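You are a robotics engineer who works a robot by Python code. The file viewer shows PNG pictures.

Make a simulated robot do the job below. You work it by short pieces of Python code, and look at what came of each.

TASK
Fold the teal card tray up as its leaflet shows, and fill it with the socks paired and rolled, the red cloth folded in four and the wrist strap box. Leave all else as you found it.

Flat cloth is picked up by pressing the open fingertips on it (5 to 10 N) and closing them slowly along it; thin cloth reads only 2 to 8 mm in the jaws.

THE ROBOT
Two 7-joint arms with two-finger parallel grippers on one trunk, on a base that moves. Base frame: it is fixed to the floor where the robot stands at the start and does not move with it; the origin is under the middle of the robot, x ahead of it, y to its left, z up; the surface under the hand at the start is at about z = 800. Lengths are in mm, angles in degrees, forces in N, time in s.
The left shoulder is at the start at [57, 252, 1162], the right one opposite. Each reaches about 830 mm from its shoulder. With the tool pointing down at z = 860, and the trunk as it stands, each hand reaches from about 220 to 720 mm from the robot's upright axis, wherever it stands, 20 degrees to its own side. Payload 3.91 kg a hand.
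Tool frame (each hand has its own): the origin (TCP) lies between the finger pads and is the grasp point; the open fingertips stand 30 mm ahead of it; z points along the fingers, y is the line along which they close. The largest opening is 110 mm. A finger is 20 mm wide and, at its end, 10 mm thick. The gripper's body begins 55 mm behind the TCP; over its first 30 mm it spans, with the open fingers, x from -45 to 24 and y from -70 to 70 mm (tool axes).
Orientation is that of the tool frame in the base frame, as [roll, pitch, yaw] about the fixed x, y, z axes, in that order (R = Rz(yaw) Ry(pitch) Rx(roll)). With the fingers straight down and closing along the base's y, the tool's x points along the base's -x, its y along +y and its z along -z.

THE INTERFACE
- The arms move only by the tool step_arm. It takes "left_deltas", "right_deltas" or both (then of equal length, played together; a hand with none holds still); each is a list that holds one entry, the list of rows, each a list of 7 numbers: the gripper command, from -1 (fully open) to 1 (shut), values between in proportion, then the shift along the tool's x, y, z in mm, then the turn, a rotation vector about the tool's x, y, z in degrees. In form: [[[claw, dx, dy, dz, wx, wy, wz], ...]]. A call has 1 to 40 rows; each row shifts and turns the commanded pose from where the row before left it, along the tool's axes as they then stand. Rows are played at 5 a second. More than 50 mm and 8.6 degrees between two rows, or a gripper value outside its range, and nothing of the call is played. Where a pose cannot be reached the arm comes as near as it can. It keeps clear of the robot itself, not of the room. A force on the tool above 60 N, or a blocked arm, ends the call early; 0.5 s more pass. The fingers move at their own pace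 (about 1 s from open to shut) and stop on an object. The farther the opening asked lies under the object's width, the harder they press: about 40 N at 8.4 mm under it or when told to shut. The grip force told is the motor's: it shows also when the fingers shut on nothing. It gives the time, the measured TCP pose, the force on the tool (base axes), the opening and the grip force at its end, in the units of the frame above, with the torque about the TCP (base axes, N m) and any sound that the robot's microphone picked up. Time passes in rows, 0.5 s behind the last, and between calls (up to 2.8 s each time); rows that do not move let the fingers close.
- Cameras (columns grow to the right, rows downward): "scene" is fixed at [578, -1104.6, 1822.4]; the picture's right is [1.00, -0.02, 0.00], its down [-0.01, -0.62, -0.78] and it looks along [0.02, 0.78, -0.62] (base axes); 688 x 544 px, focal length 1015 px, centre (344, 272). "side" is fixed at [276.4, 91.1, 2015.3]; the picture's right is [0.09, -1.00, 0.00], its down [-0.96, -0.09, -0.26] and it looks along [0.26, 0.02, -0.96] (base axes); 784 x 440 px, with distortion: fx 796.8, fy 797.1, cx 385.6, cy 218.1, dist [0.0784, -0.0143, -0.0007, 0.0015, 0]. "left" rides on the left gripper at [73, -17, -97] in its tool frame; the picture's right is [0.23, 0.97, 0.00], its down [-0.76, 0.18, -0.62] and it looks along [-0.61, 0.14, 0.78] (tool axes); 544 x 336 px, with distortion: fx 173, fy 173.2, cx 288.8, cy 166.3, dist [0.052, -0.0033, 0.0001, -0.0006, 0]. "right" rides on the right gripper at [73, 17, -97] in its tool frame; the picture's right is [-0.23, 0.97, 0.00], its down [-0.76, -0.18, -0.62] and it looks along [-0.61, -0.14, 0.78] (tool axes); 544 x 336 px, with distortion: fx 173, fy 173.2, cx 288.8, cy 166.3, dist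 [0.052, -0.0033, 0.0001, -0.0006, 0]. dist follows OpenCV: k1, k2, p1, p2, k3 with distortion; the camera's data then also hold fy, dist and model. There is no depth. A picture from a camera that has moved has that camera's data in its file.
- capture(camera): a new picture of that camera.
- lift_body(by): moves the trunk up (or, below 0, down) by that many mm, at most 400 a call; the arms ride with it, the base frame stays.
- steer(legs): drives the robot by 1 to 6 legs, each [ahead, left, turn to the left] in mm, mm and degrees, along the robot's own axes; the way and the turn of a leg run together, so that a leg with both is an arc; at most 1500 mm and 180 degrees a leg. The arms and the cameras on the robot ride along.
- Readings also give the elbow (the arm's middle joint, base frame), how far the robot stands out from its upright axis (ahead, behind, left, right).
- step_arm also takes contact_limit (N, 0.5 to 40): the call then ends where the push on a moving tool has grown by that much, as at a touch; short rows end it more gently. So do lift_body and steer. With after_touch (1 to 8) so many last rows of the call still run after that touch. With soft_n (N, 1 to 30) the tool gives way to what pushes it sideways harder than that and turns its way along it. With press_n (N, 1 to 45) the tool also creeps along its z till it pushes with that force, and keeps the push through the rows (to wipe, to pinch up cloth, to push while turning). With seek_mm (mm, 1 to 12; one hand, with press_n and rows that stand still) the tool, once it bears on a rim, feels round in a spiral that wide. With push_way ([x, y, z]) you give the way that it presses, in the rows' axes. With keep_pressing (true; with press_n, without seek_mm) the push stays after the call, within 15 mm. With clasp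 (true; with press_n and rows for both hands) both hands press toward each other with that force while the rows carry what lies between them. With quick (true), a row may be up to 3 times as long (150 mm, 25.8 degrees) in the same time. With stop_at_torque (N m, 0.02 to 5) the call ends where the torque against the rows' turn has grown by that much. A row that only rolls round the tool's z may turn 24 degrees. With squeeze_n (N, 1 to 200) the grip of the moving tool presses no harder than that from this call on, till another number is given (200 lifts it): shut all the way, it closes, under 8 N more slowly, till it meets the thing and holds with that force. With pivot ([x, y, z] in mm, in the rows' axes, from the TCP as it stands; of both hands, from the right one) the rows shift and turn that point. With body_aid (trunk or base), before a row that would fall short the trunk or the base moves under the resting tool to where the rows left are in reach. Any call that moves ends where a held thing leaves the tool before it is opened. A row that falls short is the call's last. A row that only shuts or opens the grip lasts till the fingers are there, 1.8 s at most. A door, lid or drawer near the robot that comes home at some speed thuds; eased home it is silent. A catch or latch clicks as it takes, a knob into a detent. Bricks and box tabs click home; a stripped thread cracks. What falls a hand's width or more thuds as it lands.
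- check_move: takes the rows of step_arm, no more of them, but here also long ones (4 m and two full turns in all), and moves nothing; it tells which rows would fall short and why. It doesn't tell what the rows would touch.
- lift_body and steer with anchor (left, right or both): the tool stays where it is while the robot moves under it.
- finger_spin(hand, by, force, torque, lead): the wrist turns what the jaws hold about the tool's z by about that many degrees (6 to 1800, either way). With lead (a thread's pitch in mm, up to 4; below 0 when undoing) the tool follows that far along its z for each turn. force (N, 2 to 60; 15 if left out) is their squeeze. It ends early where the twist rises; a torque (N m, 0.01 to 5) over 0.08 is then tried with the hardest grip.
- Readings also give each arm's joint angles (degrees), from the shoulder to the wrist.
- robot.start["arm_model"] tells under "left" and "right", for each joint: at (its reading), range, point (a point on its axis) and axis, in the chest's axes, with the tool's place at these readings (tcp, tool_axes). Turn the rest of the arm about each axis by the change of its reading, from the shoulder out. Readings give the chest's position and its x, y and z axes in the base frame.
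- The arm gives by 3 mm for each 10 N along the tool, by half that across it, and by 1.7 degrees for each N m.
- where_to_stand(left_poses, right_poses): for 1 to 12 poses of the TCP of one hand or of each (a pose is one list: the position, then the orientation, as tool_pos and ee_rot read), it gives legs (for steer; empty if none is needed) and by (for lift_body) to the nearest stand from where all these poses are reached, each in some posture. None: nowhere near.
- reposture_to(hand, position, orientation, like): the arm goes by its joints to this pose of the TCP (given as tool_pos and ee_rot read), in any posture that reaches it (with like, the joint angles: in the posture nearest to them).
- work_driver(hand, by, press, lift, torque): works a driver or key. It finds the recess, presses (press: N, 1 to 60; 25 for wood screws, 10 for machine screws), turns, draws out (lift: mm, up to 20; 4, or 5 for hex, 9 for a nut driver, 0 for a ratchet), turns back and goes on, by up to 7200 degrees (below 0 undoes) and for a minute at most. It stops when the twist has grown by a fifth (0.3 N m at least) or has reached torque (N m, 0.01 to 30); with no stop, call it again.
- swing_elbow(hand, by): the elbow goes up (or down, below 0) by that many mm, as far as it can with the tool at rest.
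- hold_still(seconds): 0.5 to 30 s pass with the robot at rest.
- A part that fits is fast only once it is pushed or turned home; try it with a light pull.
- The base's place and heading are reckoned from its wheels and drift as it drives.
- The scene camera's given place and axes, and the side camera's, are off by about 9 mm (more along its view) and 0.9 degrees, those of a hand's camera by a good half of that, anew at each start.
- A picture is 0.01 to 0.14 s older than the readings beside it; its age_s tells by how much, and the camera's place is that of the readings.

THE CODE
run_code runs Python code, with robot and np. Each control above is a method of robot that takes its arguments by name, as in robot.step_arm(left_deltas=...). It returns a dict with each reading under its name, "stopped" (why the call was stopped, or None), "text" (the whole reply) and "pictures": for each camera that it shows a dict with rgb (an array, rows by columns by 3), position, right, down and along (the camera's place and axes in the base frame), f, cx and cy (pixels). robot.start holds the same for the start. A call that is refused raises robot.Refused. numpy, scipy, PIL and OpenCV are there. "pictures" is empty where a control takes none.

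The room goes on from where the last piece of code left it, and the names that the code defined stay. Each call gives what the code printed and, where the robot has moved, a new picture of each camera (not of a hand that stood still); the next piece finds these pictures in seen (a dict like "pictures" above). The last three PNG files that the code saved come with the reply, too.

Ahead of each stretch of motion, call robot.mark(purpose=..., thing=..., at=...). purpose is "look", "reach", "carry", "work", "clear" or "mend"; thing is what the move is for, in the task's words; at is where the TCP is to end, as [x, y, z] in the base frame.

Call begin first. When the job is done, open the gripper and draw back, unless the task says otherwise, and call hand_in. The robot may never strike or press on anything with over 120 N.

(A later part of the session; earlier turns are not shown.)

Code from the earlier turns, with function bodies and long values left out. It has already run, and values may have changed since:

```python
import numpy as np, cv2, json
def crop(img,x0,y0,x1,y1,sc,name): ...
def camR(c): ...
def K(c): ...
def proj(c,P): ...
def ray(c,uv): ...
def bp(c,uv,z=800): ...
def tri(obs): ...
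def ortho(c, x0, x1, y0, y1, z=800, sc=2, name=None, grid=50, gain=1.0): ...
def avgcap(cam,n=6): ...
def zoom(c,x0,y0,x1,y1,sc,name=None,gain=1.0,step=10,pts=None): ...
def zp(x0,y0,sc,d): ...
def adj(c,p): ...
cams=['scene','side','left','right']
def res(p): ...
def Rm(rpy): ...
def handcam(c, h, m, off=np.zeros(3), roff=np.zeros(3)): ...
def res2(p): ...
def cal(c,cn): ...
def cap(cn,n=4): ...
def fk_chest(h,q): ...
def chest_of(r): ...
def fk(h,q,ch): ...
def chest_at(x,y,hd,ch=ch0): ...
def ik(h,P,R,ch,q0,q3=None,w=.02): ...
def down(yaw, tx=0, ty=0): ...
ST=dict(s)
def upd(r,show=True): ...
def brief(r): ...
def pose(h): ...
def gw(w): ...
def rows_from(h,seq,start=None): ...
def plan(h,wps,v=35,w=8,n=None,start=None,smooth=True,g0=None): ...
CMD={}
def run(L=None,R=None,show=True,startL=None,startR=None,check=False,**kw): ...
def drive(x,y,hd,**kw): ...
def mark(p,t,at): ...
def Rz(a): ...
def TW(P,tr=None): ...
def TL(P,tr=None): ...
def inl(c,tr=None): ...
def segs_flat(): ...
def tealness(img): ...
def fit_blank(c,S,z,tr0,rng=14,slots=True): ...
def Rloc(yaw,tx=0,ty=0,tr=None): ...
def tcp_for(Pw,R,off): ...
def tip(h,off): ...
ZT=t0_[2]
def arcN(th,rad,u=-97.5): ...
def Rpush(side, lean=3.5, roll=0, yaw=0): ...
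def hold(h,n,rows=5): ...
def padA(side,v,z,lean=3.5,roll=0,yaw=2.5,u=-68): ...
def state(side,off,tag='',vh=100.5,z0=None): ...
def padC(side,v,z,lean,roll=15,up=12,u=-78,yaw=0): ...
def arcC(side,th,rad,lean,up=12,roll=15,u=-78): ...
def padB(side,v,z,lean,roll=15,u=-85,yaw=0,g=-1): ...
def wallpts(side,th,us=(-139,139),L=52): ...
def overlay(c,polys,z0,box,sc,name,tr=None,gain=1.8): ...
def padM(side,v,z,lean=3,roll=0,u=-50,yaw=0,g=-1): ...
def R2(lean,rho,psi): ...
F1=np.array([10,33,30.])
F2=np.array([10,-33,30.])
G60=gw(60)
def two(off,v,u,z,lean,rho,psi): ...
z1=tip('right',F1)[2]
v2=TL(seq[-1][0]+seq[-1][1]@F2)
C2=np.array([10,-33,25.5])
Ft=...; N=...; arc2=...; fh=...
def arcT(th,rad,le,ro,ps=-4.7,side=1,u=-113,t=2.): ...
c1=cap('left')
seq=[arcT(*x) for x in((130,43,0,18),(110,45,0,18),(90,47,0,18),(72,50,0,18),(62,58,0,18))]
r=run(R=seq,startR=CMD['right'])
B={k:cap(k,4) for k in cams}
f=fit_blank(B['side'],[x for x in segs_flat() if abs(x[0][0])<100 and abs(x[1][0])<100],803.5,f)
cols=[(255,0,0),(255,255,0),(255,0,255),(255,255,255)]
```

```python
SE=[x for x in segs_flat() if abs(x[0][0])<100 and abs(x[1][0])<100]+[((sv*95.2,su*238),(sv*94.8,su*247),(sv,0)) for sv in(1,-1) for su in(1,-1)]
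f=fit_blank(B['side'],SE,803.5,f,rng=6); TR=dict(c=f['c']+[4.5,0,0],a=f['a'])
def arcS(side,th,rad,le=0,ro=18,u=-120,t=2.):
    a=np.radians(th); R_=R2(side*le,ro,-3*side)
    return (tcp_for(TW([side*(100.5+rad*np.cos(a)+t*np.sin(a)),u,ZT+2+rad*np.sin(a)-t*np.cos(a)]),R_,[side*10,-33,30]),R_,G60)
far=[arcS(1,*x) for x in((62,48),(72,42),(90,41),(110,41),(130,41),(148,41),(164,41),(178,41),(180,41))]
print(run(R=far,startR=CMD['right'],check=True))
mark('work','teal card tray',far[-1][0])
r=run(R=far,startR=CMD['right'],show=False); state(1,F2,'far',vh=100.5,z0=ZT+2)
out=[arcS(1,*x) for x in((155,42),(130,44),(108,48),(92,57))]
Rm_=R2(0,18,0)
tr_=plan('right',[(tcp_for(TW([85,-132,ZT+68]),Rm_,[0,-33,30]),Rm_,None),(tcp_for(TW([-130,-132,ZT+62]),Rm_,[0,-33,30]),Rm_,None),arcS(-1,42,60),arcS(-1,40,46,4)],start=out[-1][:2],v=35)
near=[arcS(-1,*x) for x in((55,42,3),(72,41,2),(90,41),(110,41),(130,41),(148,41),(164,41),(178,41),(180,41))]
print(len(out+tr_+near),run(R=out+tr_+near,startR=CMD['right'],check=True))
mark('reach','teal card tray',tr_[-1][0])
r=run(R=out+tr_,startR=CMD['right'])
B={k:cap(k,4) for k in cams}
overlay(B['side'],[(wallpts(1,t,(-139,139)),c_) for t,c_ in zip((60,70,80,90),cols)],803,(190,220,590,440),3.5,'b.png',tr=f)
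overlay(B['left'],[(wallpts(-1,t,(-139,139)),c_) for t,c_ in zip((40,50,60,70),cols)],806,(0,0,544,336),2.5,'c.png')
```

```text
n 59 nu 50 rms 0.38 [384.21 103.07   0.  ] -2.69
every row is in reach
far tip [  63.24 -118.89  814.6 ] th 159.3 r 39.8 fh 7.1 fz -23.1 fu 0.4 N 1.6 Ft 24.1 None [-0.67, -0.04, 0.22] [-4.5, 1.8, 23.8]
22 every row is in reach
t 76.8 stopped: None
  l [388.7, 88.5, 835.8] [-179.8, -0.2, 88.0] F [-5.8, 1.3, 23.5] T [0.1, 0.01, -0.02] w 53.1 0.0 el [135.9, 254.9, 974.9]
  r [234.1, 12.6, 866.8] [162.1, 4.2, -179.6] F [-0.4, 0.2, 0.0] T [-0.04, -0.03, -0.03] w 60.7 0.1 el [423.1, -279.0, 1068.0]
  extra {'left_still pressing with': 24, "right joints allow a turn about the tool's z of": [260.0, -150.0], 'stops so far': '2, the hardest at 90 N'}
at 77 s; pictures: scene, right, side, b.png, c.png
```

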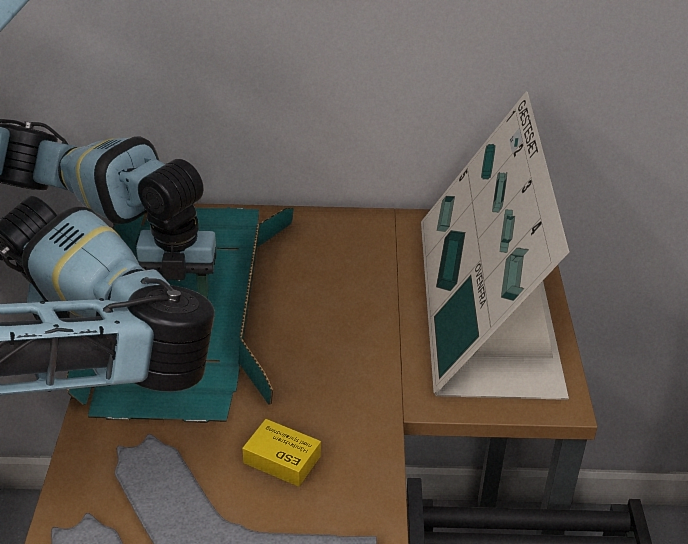

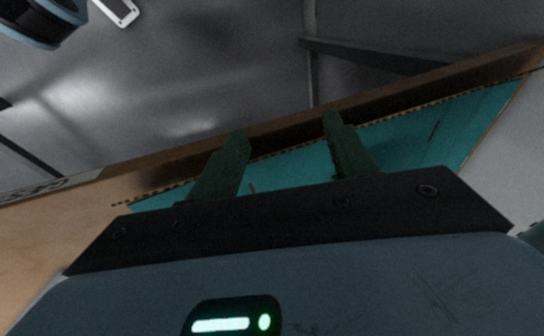

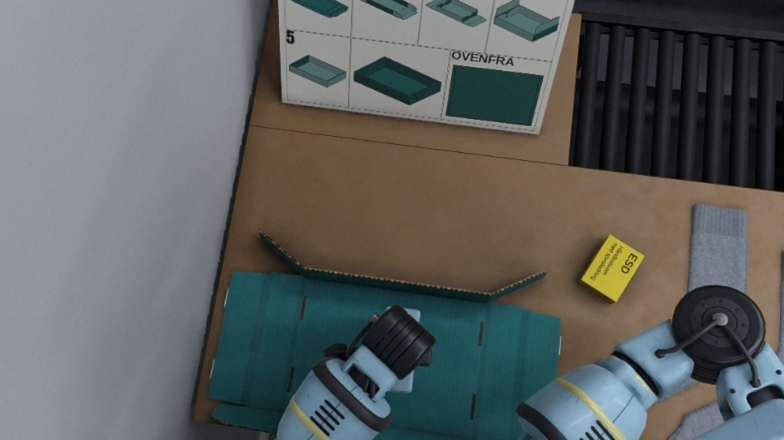

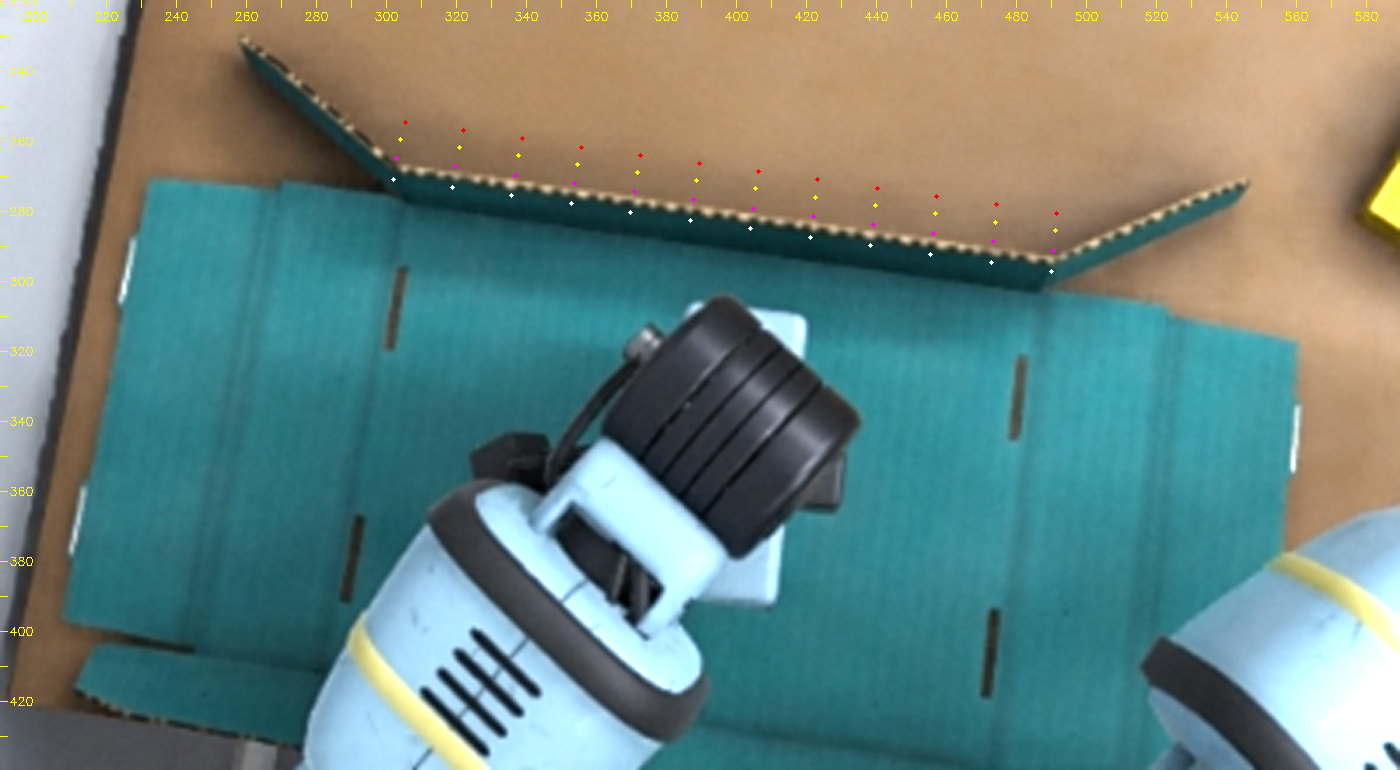

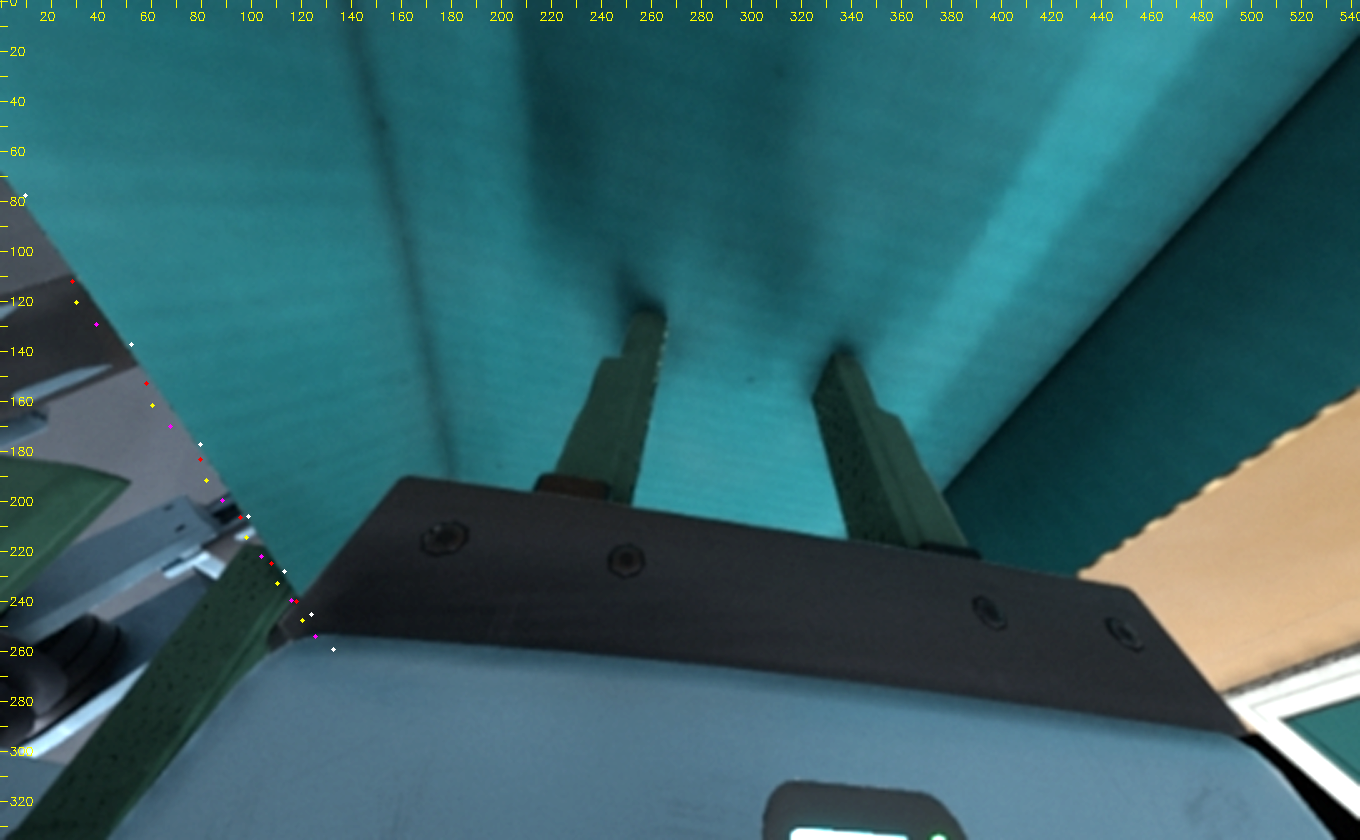

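```python
near=[arcS(-1,*x) for x in((55,42,3),(72,41,2),(90,41),(110,41),(130,41),(146,41),(159,41))]
mark('work','teal card tray',near[-1][0])
F2n=[-10,-33,30]
r=run(R=near,startR=CMD['right'],show=False); N,Ft,fh=state(-1,F2n,'near',vh=100.5,z0=ZT+2)
zoom(cap('side'),190,300,590,440,3.5,'a.png',1.8)
```

```text
near tip [ -67.34 -120.31  825.66] th 142.8 r 41.6 fh 8.6 fz -18.6 fu -4.2 N 4.4 Ft 20.0 None [-0.62, 0.19, -0.3] [-1.1, 2.2, 24.1]
at 79 s; pictures: scene, right, side, a.png
```

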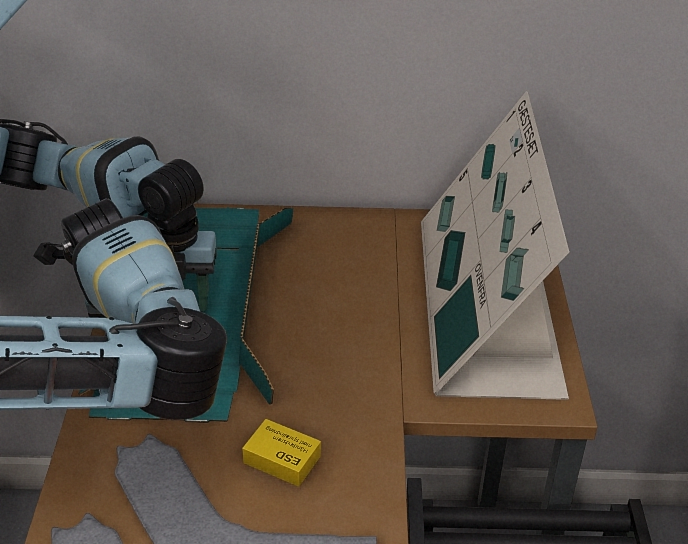

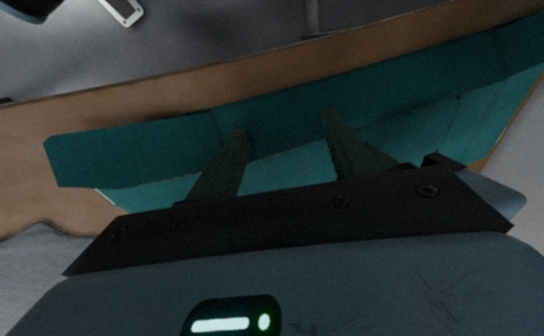

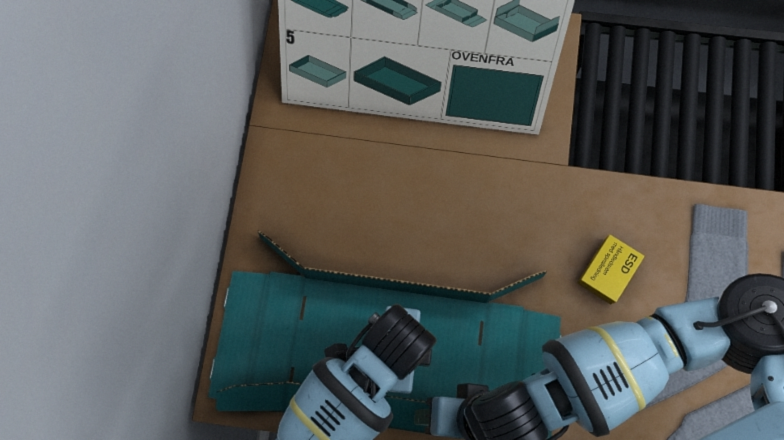

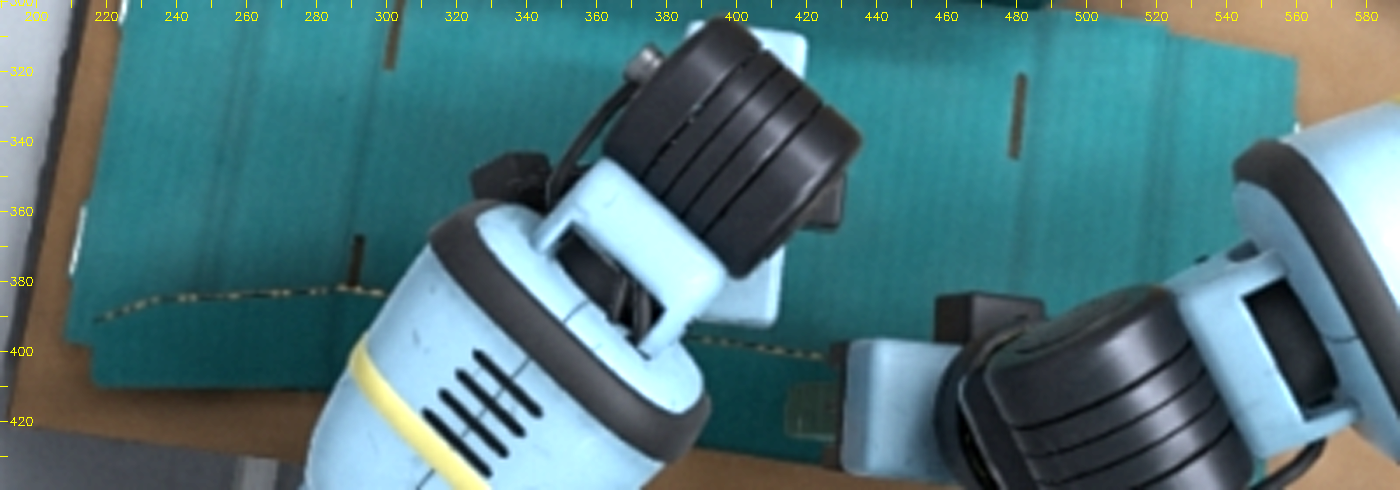

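```python
near=[arcS(-1,*x) for x in((165,41),(171,41))]
mark('work','teal card tray',near[-1][0])
r=run(R=near,startR=CMD['right'],show=False); N,Ft,fh=state(-1,F2n,'near',vh=100.5,z0=ZT+2)
out=[arcS(-1,*x) for x in((155,42),(135,43),(115,44),(95,46),(78,50))]
RS=R2(0,15,0); GS=gw(0)
def stick(v,u,z,R_=None): 
    R_=RS if R_ is None else R_; return (tcp_for(TW([v,u,z]),R_,[0,0,30]),R_,1.)
out+=plan('right',[(out[-1][0]+[-25,-20,5],None,gw(30)),stick(-172,-178,ZT+30)],start=out[-1][:2],g0=G60,v=25)
mark('reach','teal card tray',out[-1][0])
print(run(R=out,startR=CMD['right'],check=True))
r=run(R=out,startR=CMD['right'])
B={k:cap(k,4) for k in cams}
overlay(B['side'],[(wallpts(-1,t,(-139,139)),c_) for t,c_ in zip((60,70,80,90),cols)],803,(190,220,590,440),3.5,'b.png',tr=f)
zoom(B['scene'],0,300,300,460,4,'a.png',1.8)
```

```text
near tip [ -64.19 -120.57  821.51] th 149.9 r 42.0 fh 8.7 fz -25.9 fu -4.0 N 5.4 Ft 26.8 None [-0.86, 0.05, -0.31] [0.1, 2.3, 24.8]
every row is in reach
t 81.8 stopped: None
  l [389.2, 88.5, 835.8] [-179.8, -0.2, 88.1] F [-3.4, 1.0, 23.3] T [0.1, 0.02, 0.01] w 53.4 0.1 el [136.0, 255.0, 975.1]
  r [208.2, -73.5, 857.3] [164.6, 0.2, 177.5] F [0.1, 0.2, 0.5] T [-0.04, 0.03, 0.01] w 0.0 30.9 el [432.9, -333.1, 1049.0]
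  extra {'left_still pressing with': 24, "right joints allow a turn about the tool's z of": [240.0, -170.0], 'stops so far': '2, the hardest at 90 N'}
at 82 s; pictures: scene, right, side, b.png, a.png
```

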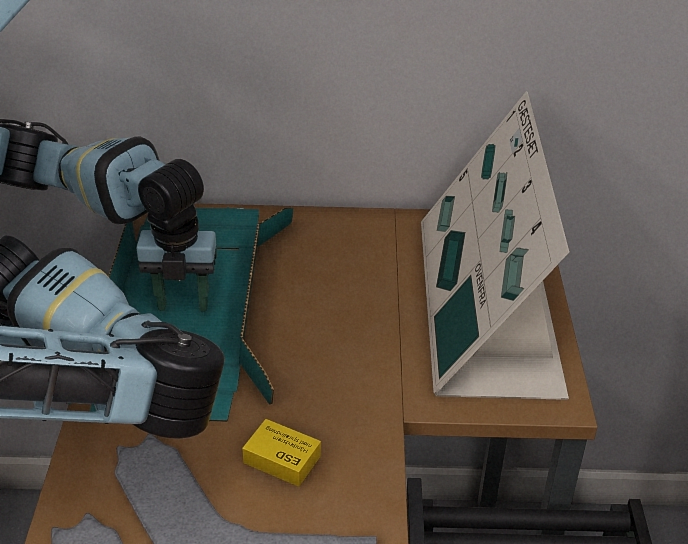

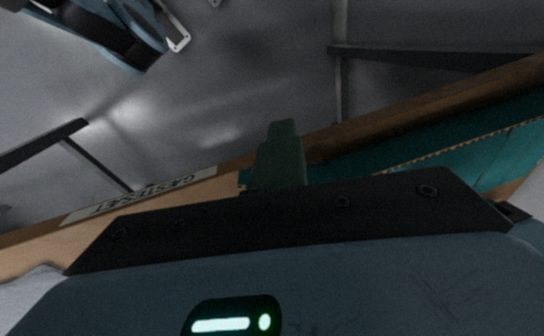

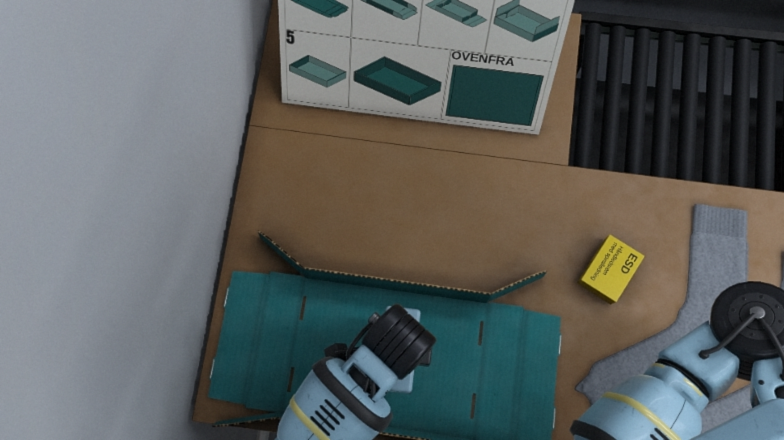

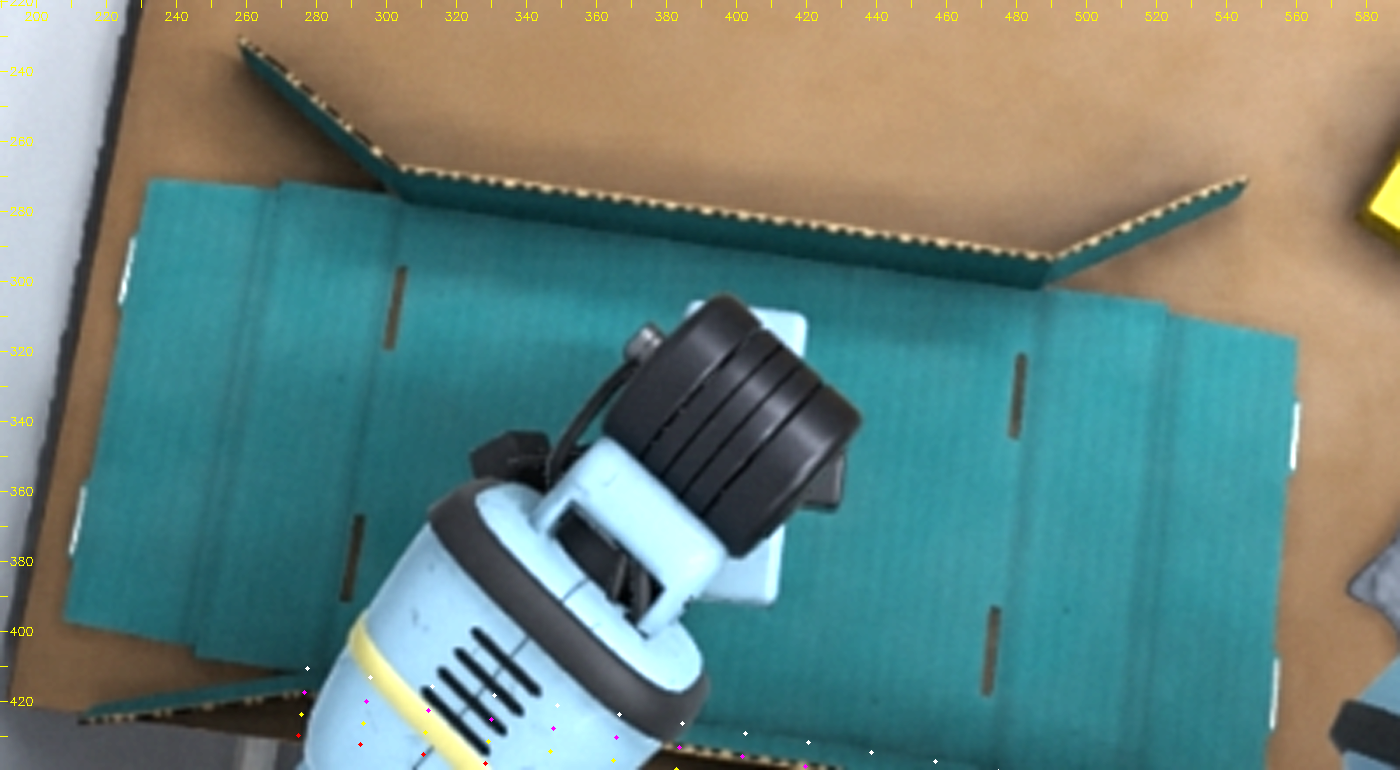

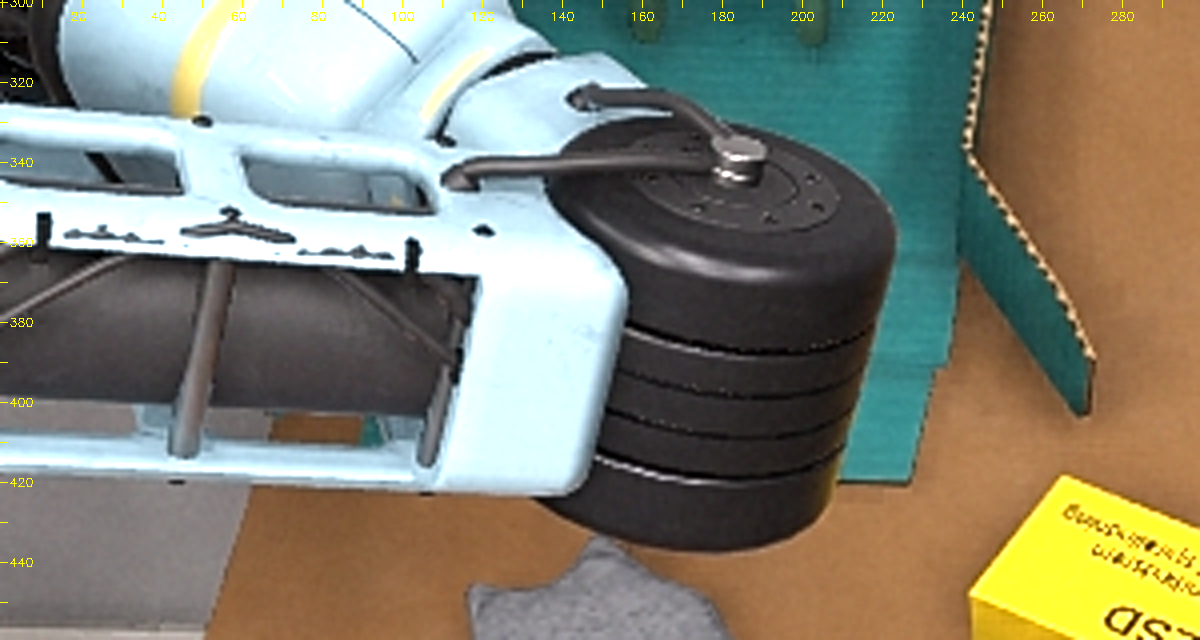

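```python
def earpt(sv,su,psi,rad=58,gap=0):
    a=np.radians(psi); e=np.array([-sv*np.sin(a),su*np.cos(a)]); n=np.array([sv*np.cos(a),su*np.sin(a)])
    return np.array([sv*101,su*139])+rad*e+(10*(abs(n[0])+abs(n[1]))+1.5+gap)*n
seq=[stick(*earpt(-1,-1,ps),ZT+20) for ps in(-25,-5,15,35,55,75,95,113,130,143,153,153)]
print(run(R=seq,startR=CMD['right'],check=True))
mark('work','teal card tray',seq[-1][0])
r=run(R=seq,startR=CMD['right'])
c1=cap('side'); zoom(c1,380,300,590,440,5,'a.png',1.8)
seq=[stick(*earpt(-1,-1,ps),ZT+z) for ps,z in((135,24),(112,30),(90,42),(72,62))]
seq+=plan('right',[stick(30,-180,ZT+72),stick(140,-172,ZT+66),stick(*earpt(1,-1,-40,gap=8),ZT+45),stick(*earpt(1,-1,-40,gap=6),ZT+22)],start=seq[-1][:2],g0=1,v=32)
print(run(R=seq,startR=CMD['right'],check=True))
mark('reach','teal card tray',seq[-1][0])
r=run(R=seq,startR=CMD['right'])
B={k:cap(k,4) for k in cams}
zoom(B['side'],380,240,620,440,5,'b.png',1.8)
```

```text
every row is in reach
t 84.4 stopped: None
  l [389.2, 88.5, 835.8] [-179.8, -0.2, 88.1] F [-3.6, 1.8, 23.6] T [0.11, 0.0, -0.01] w 53.4 0.1 el [136.1, 255.0, 973.9]
  r [323.9, 5.2, 847.3] [165.0, 0.1, 177.0] F [0.3, -0.3, -0.3] T [-0.01, -0.02, 0.0] w 0.0 31.7 el [441.1, -324.1, 1078.8]
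  extra {'left_still pressing with': 24, "right joints allow a turn about the tool's z of": [80.0, -120.0], 'stops so far': '2, the hardest at 90 N'}
every row is in reach
t 87.4 stopped: None
  l [389.3, 88.5, 835.8] [-179.9, -0.2, 88.1] F [-2.8, 1.2, 23.7] T [0.1, 0.03, -0.01] w 53.4 0.0 el [135.2, 254.1, 976.0]
  r [535.7, -80.9, 849.2] [164.9, 0.0, 177.0] F [-0.1, 0.3, -0.1] T [-0.03, 0.0, 0.0] w 0.0 30.6 el [454.2, -419.9, 1096.0]
  extra {'left_still pressing with': 24, "right joints allow a turn about the tool's z of": [270.0, -70.0], 'stops so far': '2, the hardest at 90 N'}
at 87 s; pictures: scene, right, side, a.png, b.png
```

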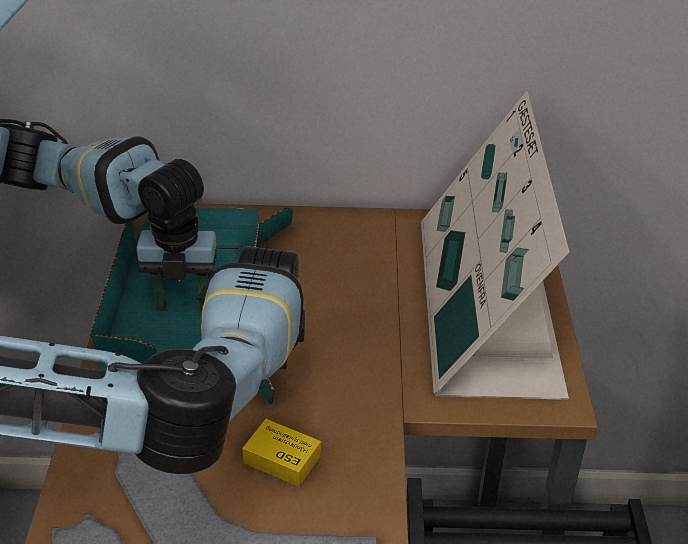

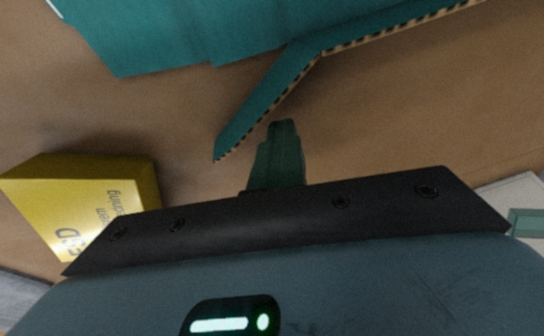

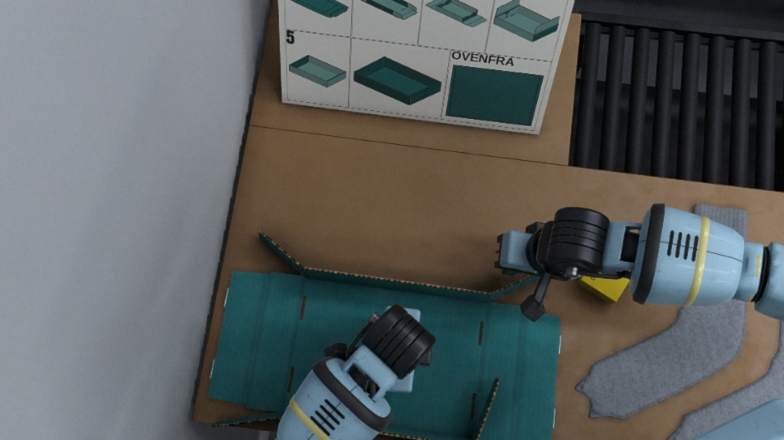

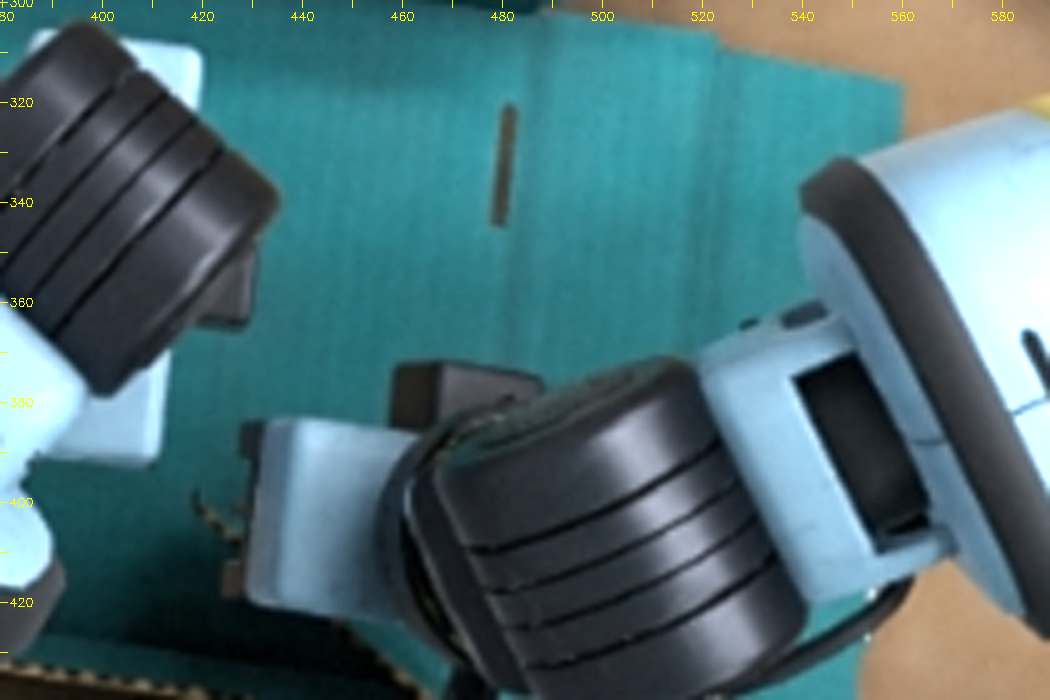

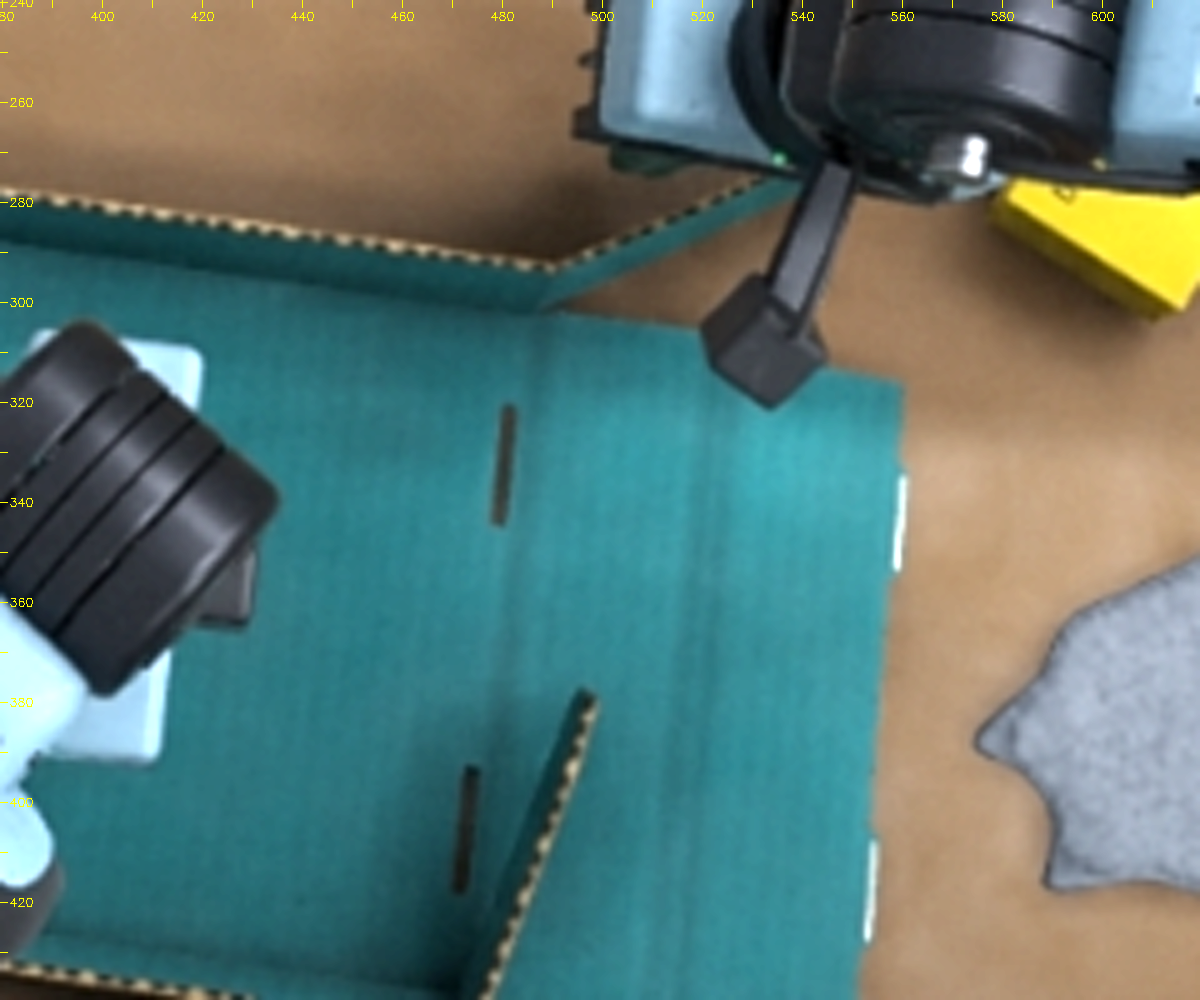

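```python
seq=[stick(*earpt(1,-1,ps),ZT+20) for ps in(-28,-8,12,33,54,75,95,113,130,143,154,154)]
seq2=[stick(*earpt(1,-1,ps),ZT+z) for ps,z in((135,24),(112,30),(90,42),(72,62))]+[stick(40,-160,ZT+80)]
print(run(R=seq+seq2,startR=CMD['right'],check=True))
mark('work','teal card tray',seq[-1][0])
r=run(R=seq+seq2,startR=CMD['right'])
B={k:cap(k,4) for k in cams}
zoom(B['right'],100,0,544,220,3,'b.png',1.8)
qL=np.array(ST['left_joint angles']);qR=np.array(ST['right_joint angles']); print(qL,qR)
ch=chest_at(-15,-285,22.2)
RSL=Rloc(0,15,0)
for sv in(-1,1):
  for ps in(-35,40,150):
    P=tcp_for(TW([*earpt(sv,1,ps),826]),RSL,[0,0,30])
    print(sv,ps,[ (np.round(x[0][[2,5,6]]).tolist(),round(x[1]),np.round(x[2]).tolist()) for x in [ik('left',P,RSL,ch,qL,q3) for q3 in(-30,-55,-80)]])
for u in(-60,-90):
    q,e,el=ik('right',TW([0,u,832]),Rloc(0),ch,qR); print(u,q,e,el)
```

```text
every row is in reach
t 91.2 stopped: None
  l [389.3, 88.5, 835.8] [-179.8, -0.2, 88.1] F [-3.7, 1.9, 23.6] T [0.11, 0.0, -0.02] w 53.4 0.2 el [135.2, 254.1, 976.0]
  r [421.3, -65.8, 907.2] [164.9, 0.1, 177.0] F [0.0, -0.2, -0.1] T [0.03, 0.02, 0.0] w 0.0 31.0 el [457.8, -419.1, 1122.1]
  extra {'left_still pressing with': 24, "right joints allow a turn about the tool's z of": [270.0, -100.0], 'stops so far': '2, the hardest at 90 N'}
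[  75.    22.2  -61.4   95.2   54.7 -102.7  -54.3] [ 106.3   30.   -94.1  109.8 -103.2   70.3  -73.4]
-1 -35 [([-30.0, -102.0, 5.0], 0, [-57.0, 261.0, 998.0]), ([-55.0, -92.0, 13.0], 0, [-55.0, 288.0, 1059.0]), ([-80.0, -84.0, 18.0], 0, [-47.0, 298.0, 1102.0])]
-1 40 [([-30.0, -105.0, -4.0], 0, [18.0, 234.0, 972.0]), ([-55.0, -95.0, 7.0], 0, [12.0, 271.0, 1036.0]), ([-80.0, -85.0, 13.0], 0, [18.0, 287.0, 1089.0])]
-1 150 [([-31.0, -115.0, 4.0], 1, [44.0, 194.0, 936.0]), ([-55.0, -104.0, 19.0], 0, [42.0, 248.0, 1008.0]), ([-80.0, -92.0, 27.0], 0, [52.0, 272.0, 1073.0])]
1 -35 [([-30.0, -75.0, -20.0], 12, [244.0, 95.0, 1098.0]), ([-55.0, -74.0, -18.0], 12, [244.0, 95.0, 1098.0]), ([-80.0, -72.0, -16.0], 12, [244.0, 95.0, 1098.0])]
1 40 [([-30.0, -96.0, -17.0], 0, [174.0, 156.0, 1011.0]), ([-55.0, -90.0, -7.0], 0, [166.0, 187.0, 1044.0]), ([-80.0, -82.0, -1.0], 0, [167.0, 203.0, 1083.0])]
1 150 [([-30.0, -109.0, -6.0], 0, [151.0, 134.0, 960.0]), ([-55.0, -101.0, 8.0], 0, [145.0, 187.0, 1011.0]), ([-80.0, -90.0, 17.0], 0, [151.0, 213.0, 1070.0])]
-60 [ 99.6  -19.38 -96.18  45.81 -99.16  79.56 -88.33] 0.03447576489433972 [ 350.84 -257.63 1082.27]
-90 [100.54 -11.86 -97.27  59.24 -99.43  79.48 -82.28] 0.020401675003689647 [ 381.35 -289.48 1082.87]
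at 91 s; pictures: scene, right, side, b.png
```

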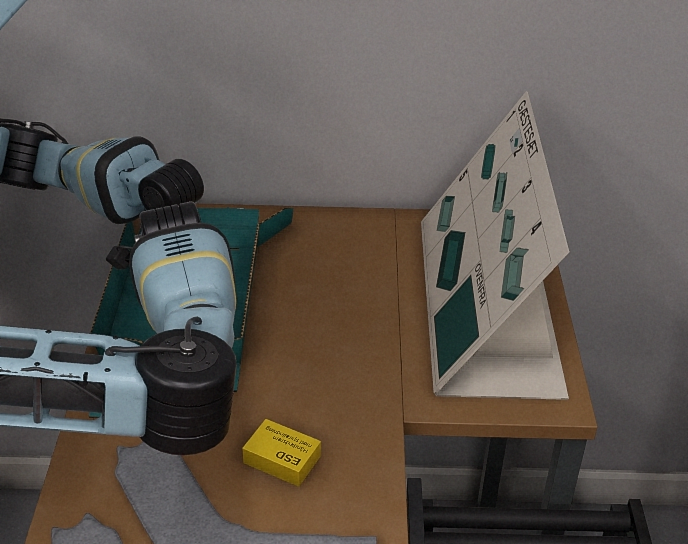

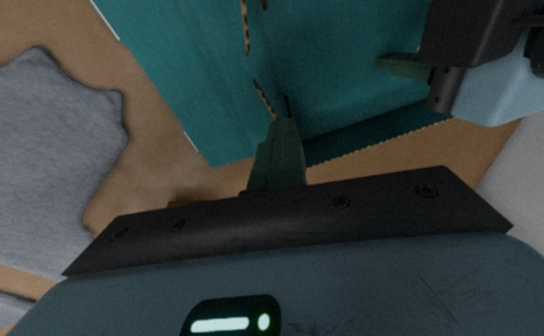

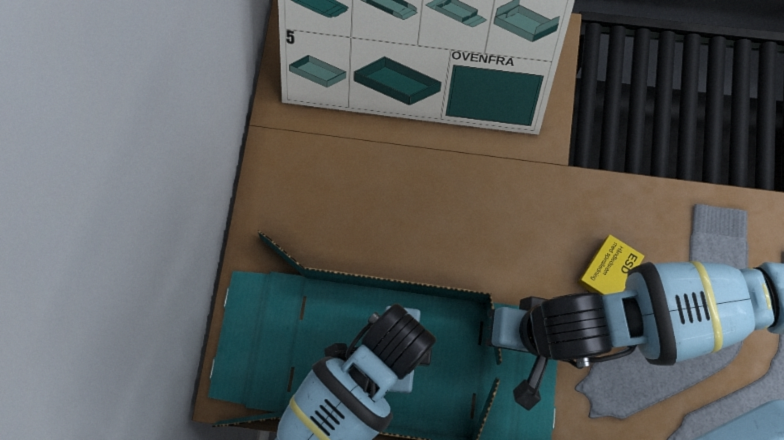

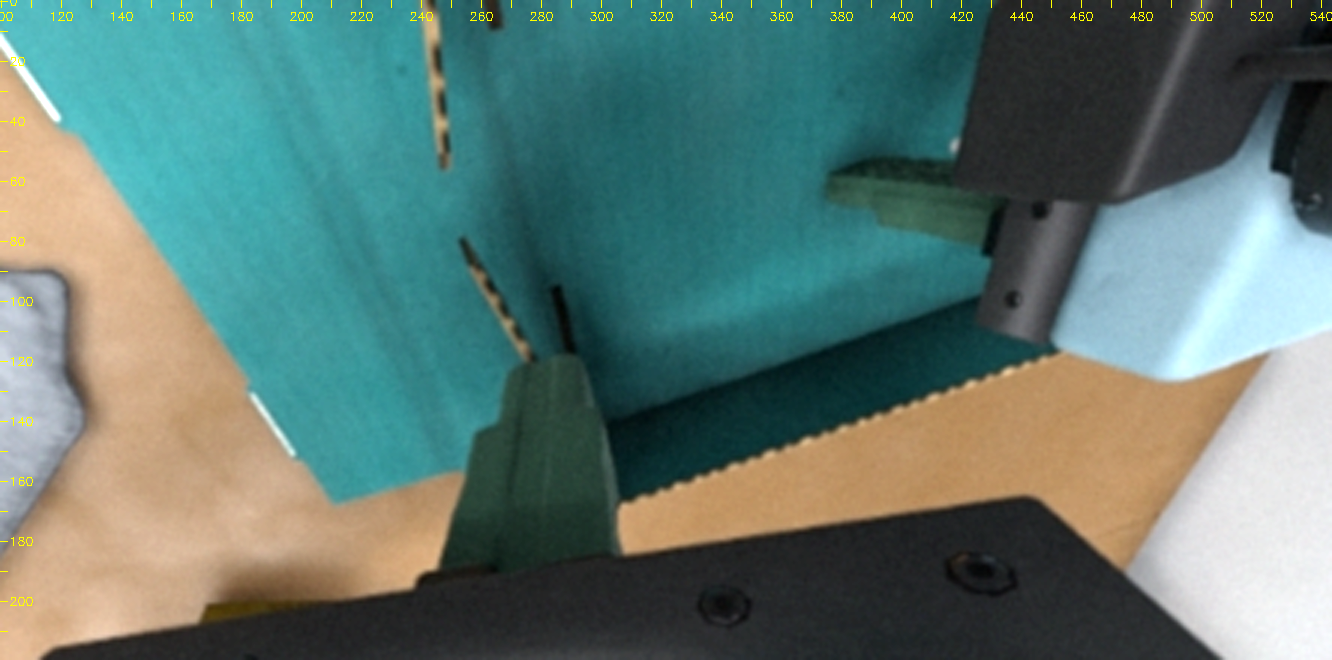

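```python
mark('reach','teal card tray',pose('left')[0])
r=drive(0,-277,22.2,anchor='both')
print(r['text'])
B={k:cap(k,4) for k in cams}
f=fit_blank(B['side'],SE,803.5,f,rng=8)
ortho(inl(B['left'],f),-180,180,-200,200,806,3,'a.png',grid=20,gain=1.5)
ortho(inl(B['right'],f),-180,180,-280,120,801.5,3,'b.png',grid=20,gain=1.5)
```

```text
t 93.6 stopped: None
  l [389.0, 89.9, 835.8] [-179.9, 0.0, 88.0] F [-2.7, -2.5, 23.5] T [0.04, 0.1, 0.0] w 53.6 0.0 el [113.0, 220.1, 987.1]
  r [420.7, -63.3, 907.7] [164.9, 0.0, 176.9] F [-0.2, 0.0, 0.3] T [0.0, -0.01, -0.01] w 0.0 31.4 el [471.0, -415.0, 1115.9]
  extra {'left_still pressing with': 24, 'stops so far': '2, the hardest at 90 N'}
[2.5, -275.8, 22.3] [34.6, -258.9, 1172.9]
time_s: 93.6
left_tool_pos: [389.0, 89.9, 835.8]
left_ee_rot: [-179.9, 0.0, 88.0]
left_wrist_force: [-2.7, -2.5, 23.5]
left_still pressing with: 24
left_torque: [0.04, 0.1, 0.0]
left_gripper_width: 53.6
left_gripper_force: 0.0
left_joint angles: [73.5, 33.3, -57.8, 97.5, 58.0, -100.2, -62.3]
left_elbow: [113.0, 220.1, 987.1]
right_tool_pos: [420.7, -63.3, 907.7]
right_ee_rot: [164.9, 0.0, 176.9]
right_wrist_force: [-0.2, 0.0, 0.3]
right_torque: [0.0, -0.01, -0.01]
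right_gripper_width: 0.0
right_gripper_force: 31.4
right_joint angles: [105.8, 15.0, -93.1, 97.6, -103.4, 71.6, -70.7]
right_elbow: [471.0, -415.0, 1115.9]
trunk travel left (down, up): [-426.0, 88.0]
robot x, y, heading: [2.5, -275.8, 22.3]
stands out: [550.0, 280.0, 490.0, 360.0]
chest position: [34.6, -258.9, 1172.9]
chest axes: [[0.8472, 0.3441, -0.4047], [-0.3761, 0.9266, 0.0004], [0.3751, 0.1519, 0.9144]]
stops so far: 2, the hardest at 90 N
n 48 nu 42 rms 0.37 [385.24 103.14   0.  ] -2.44
at 94 s; pictures: scene, side, a.png, b.png
```

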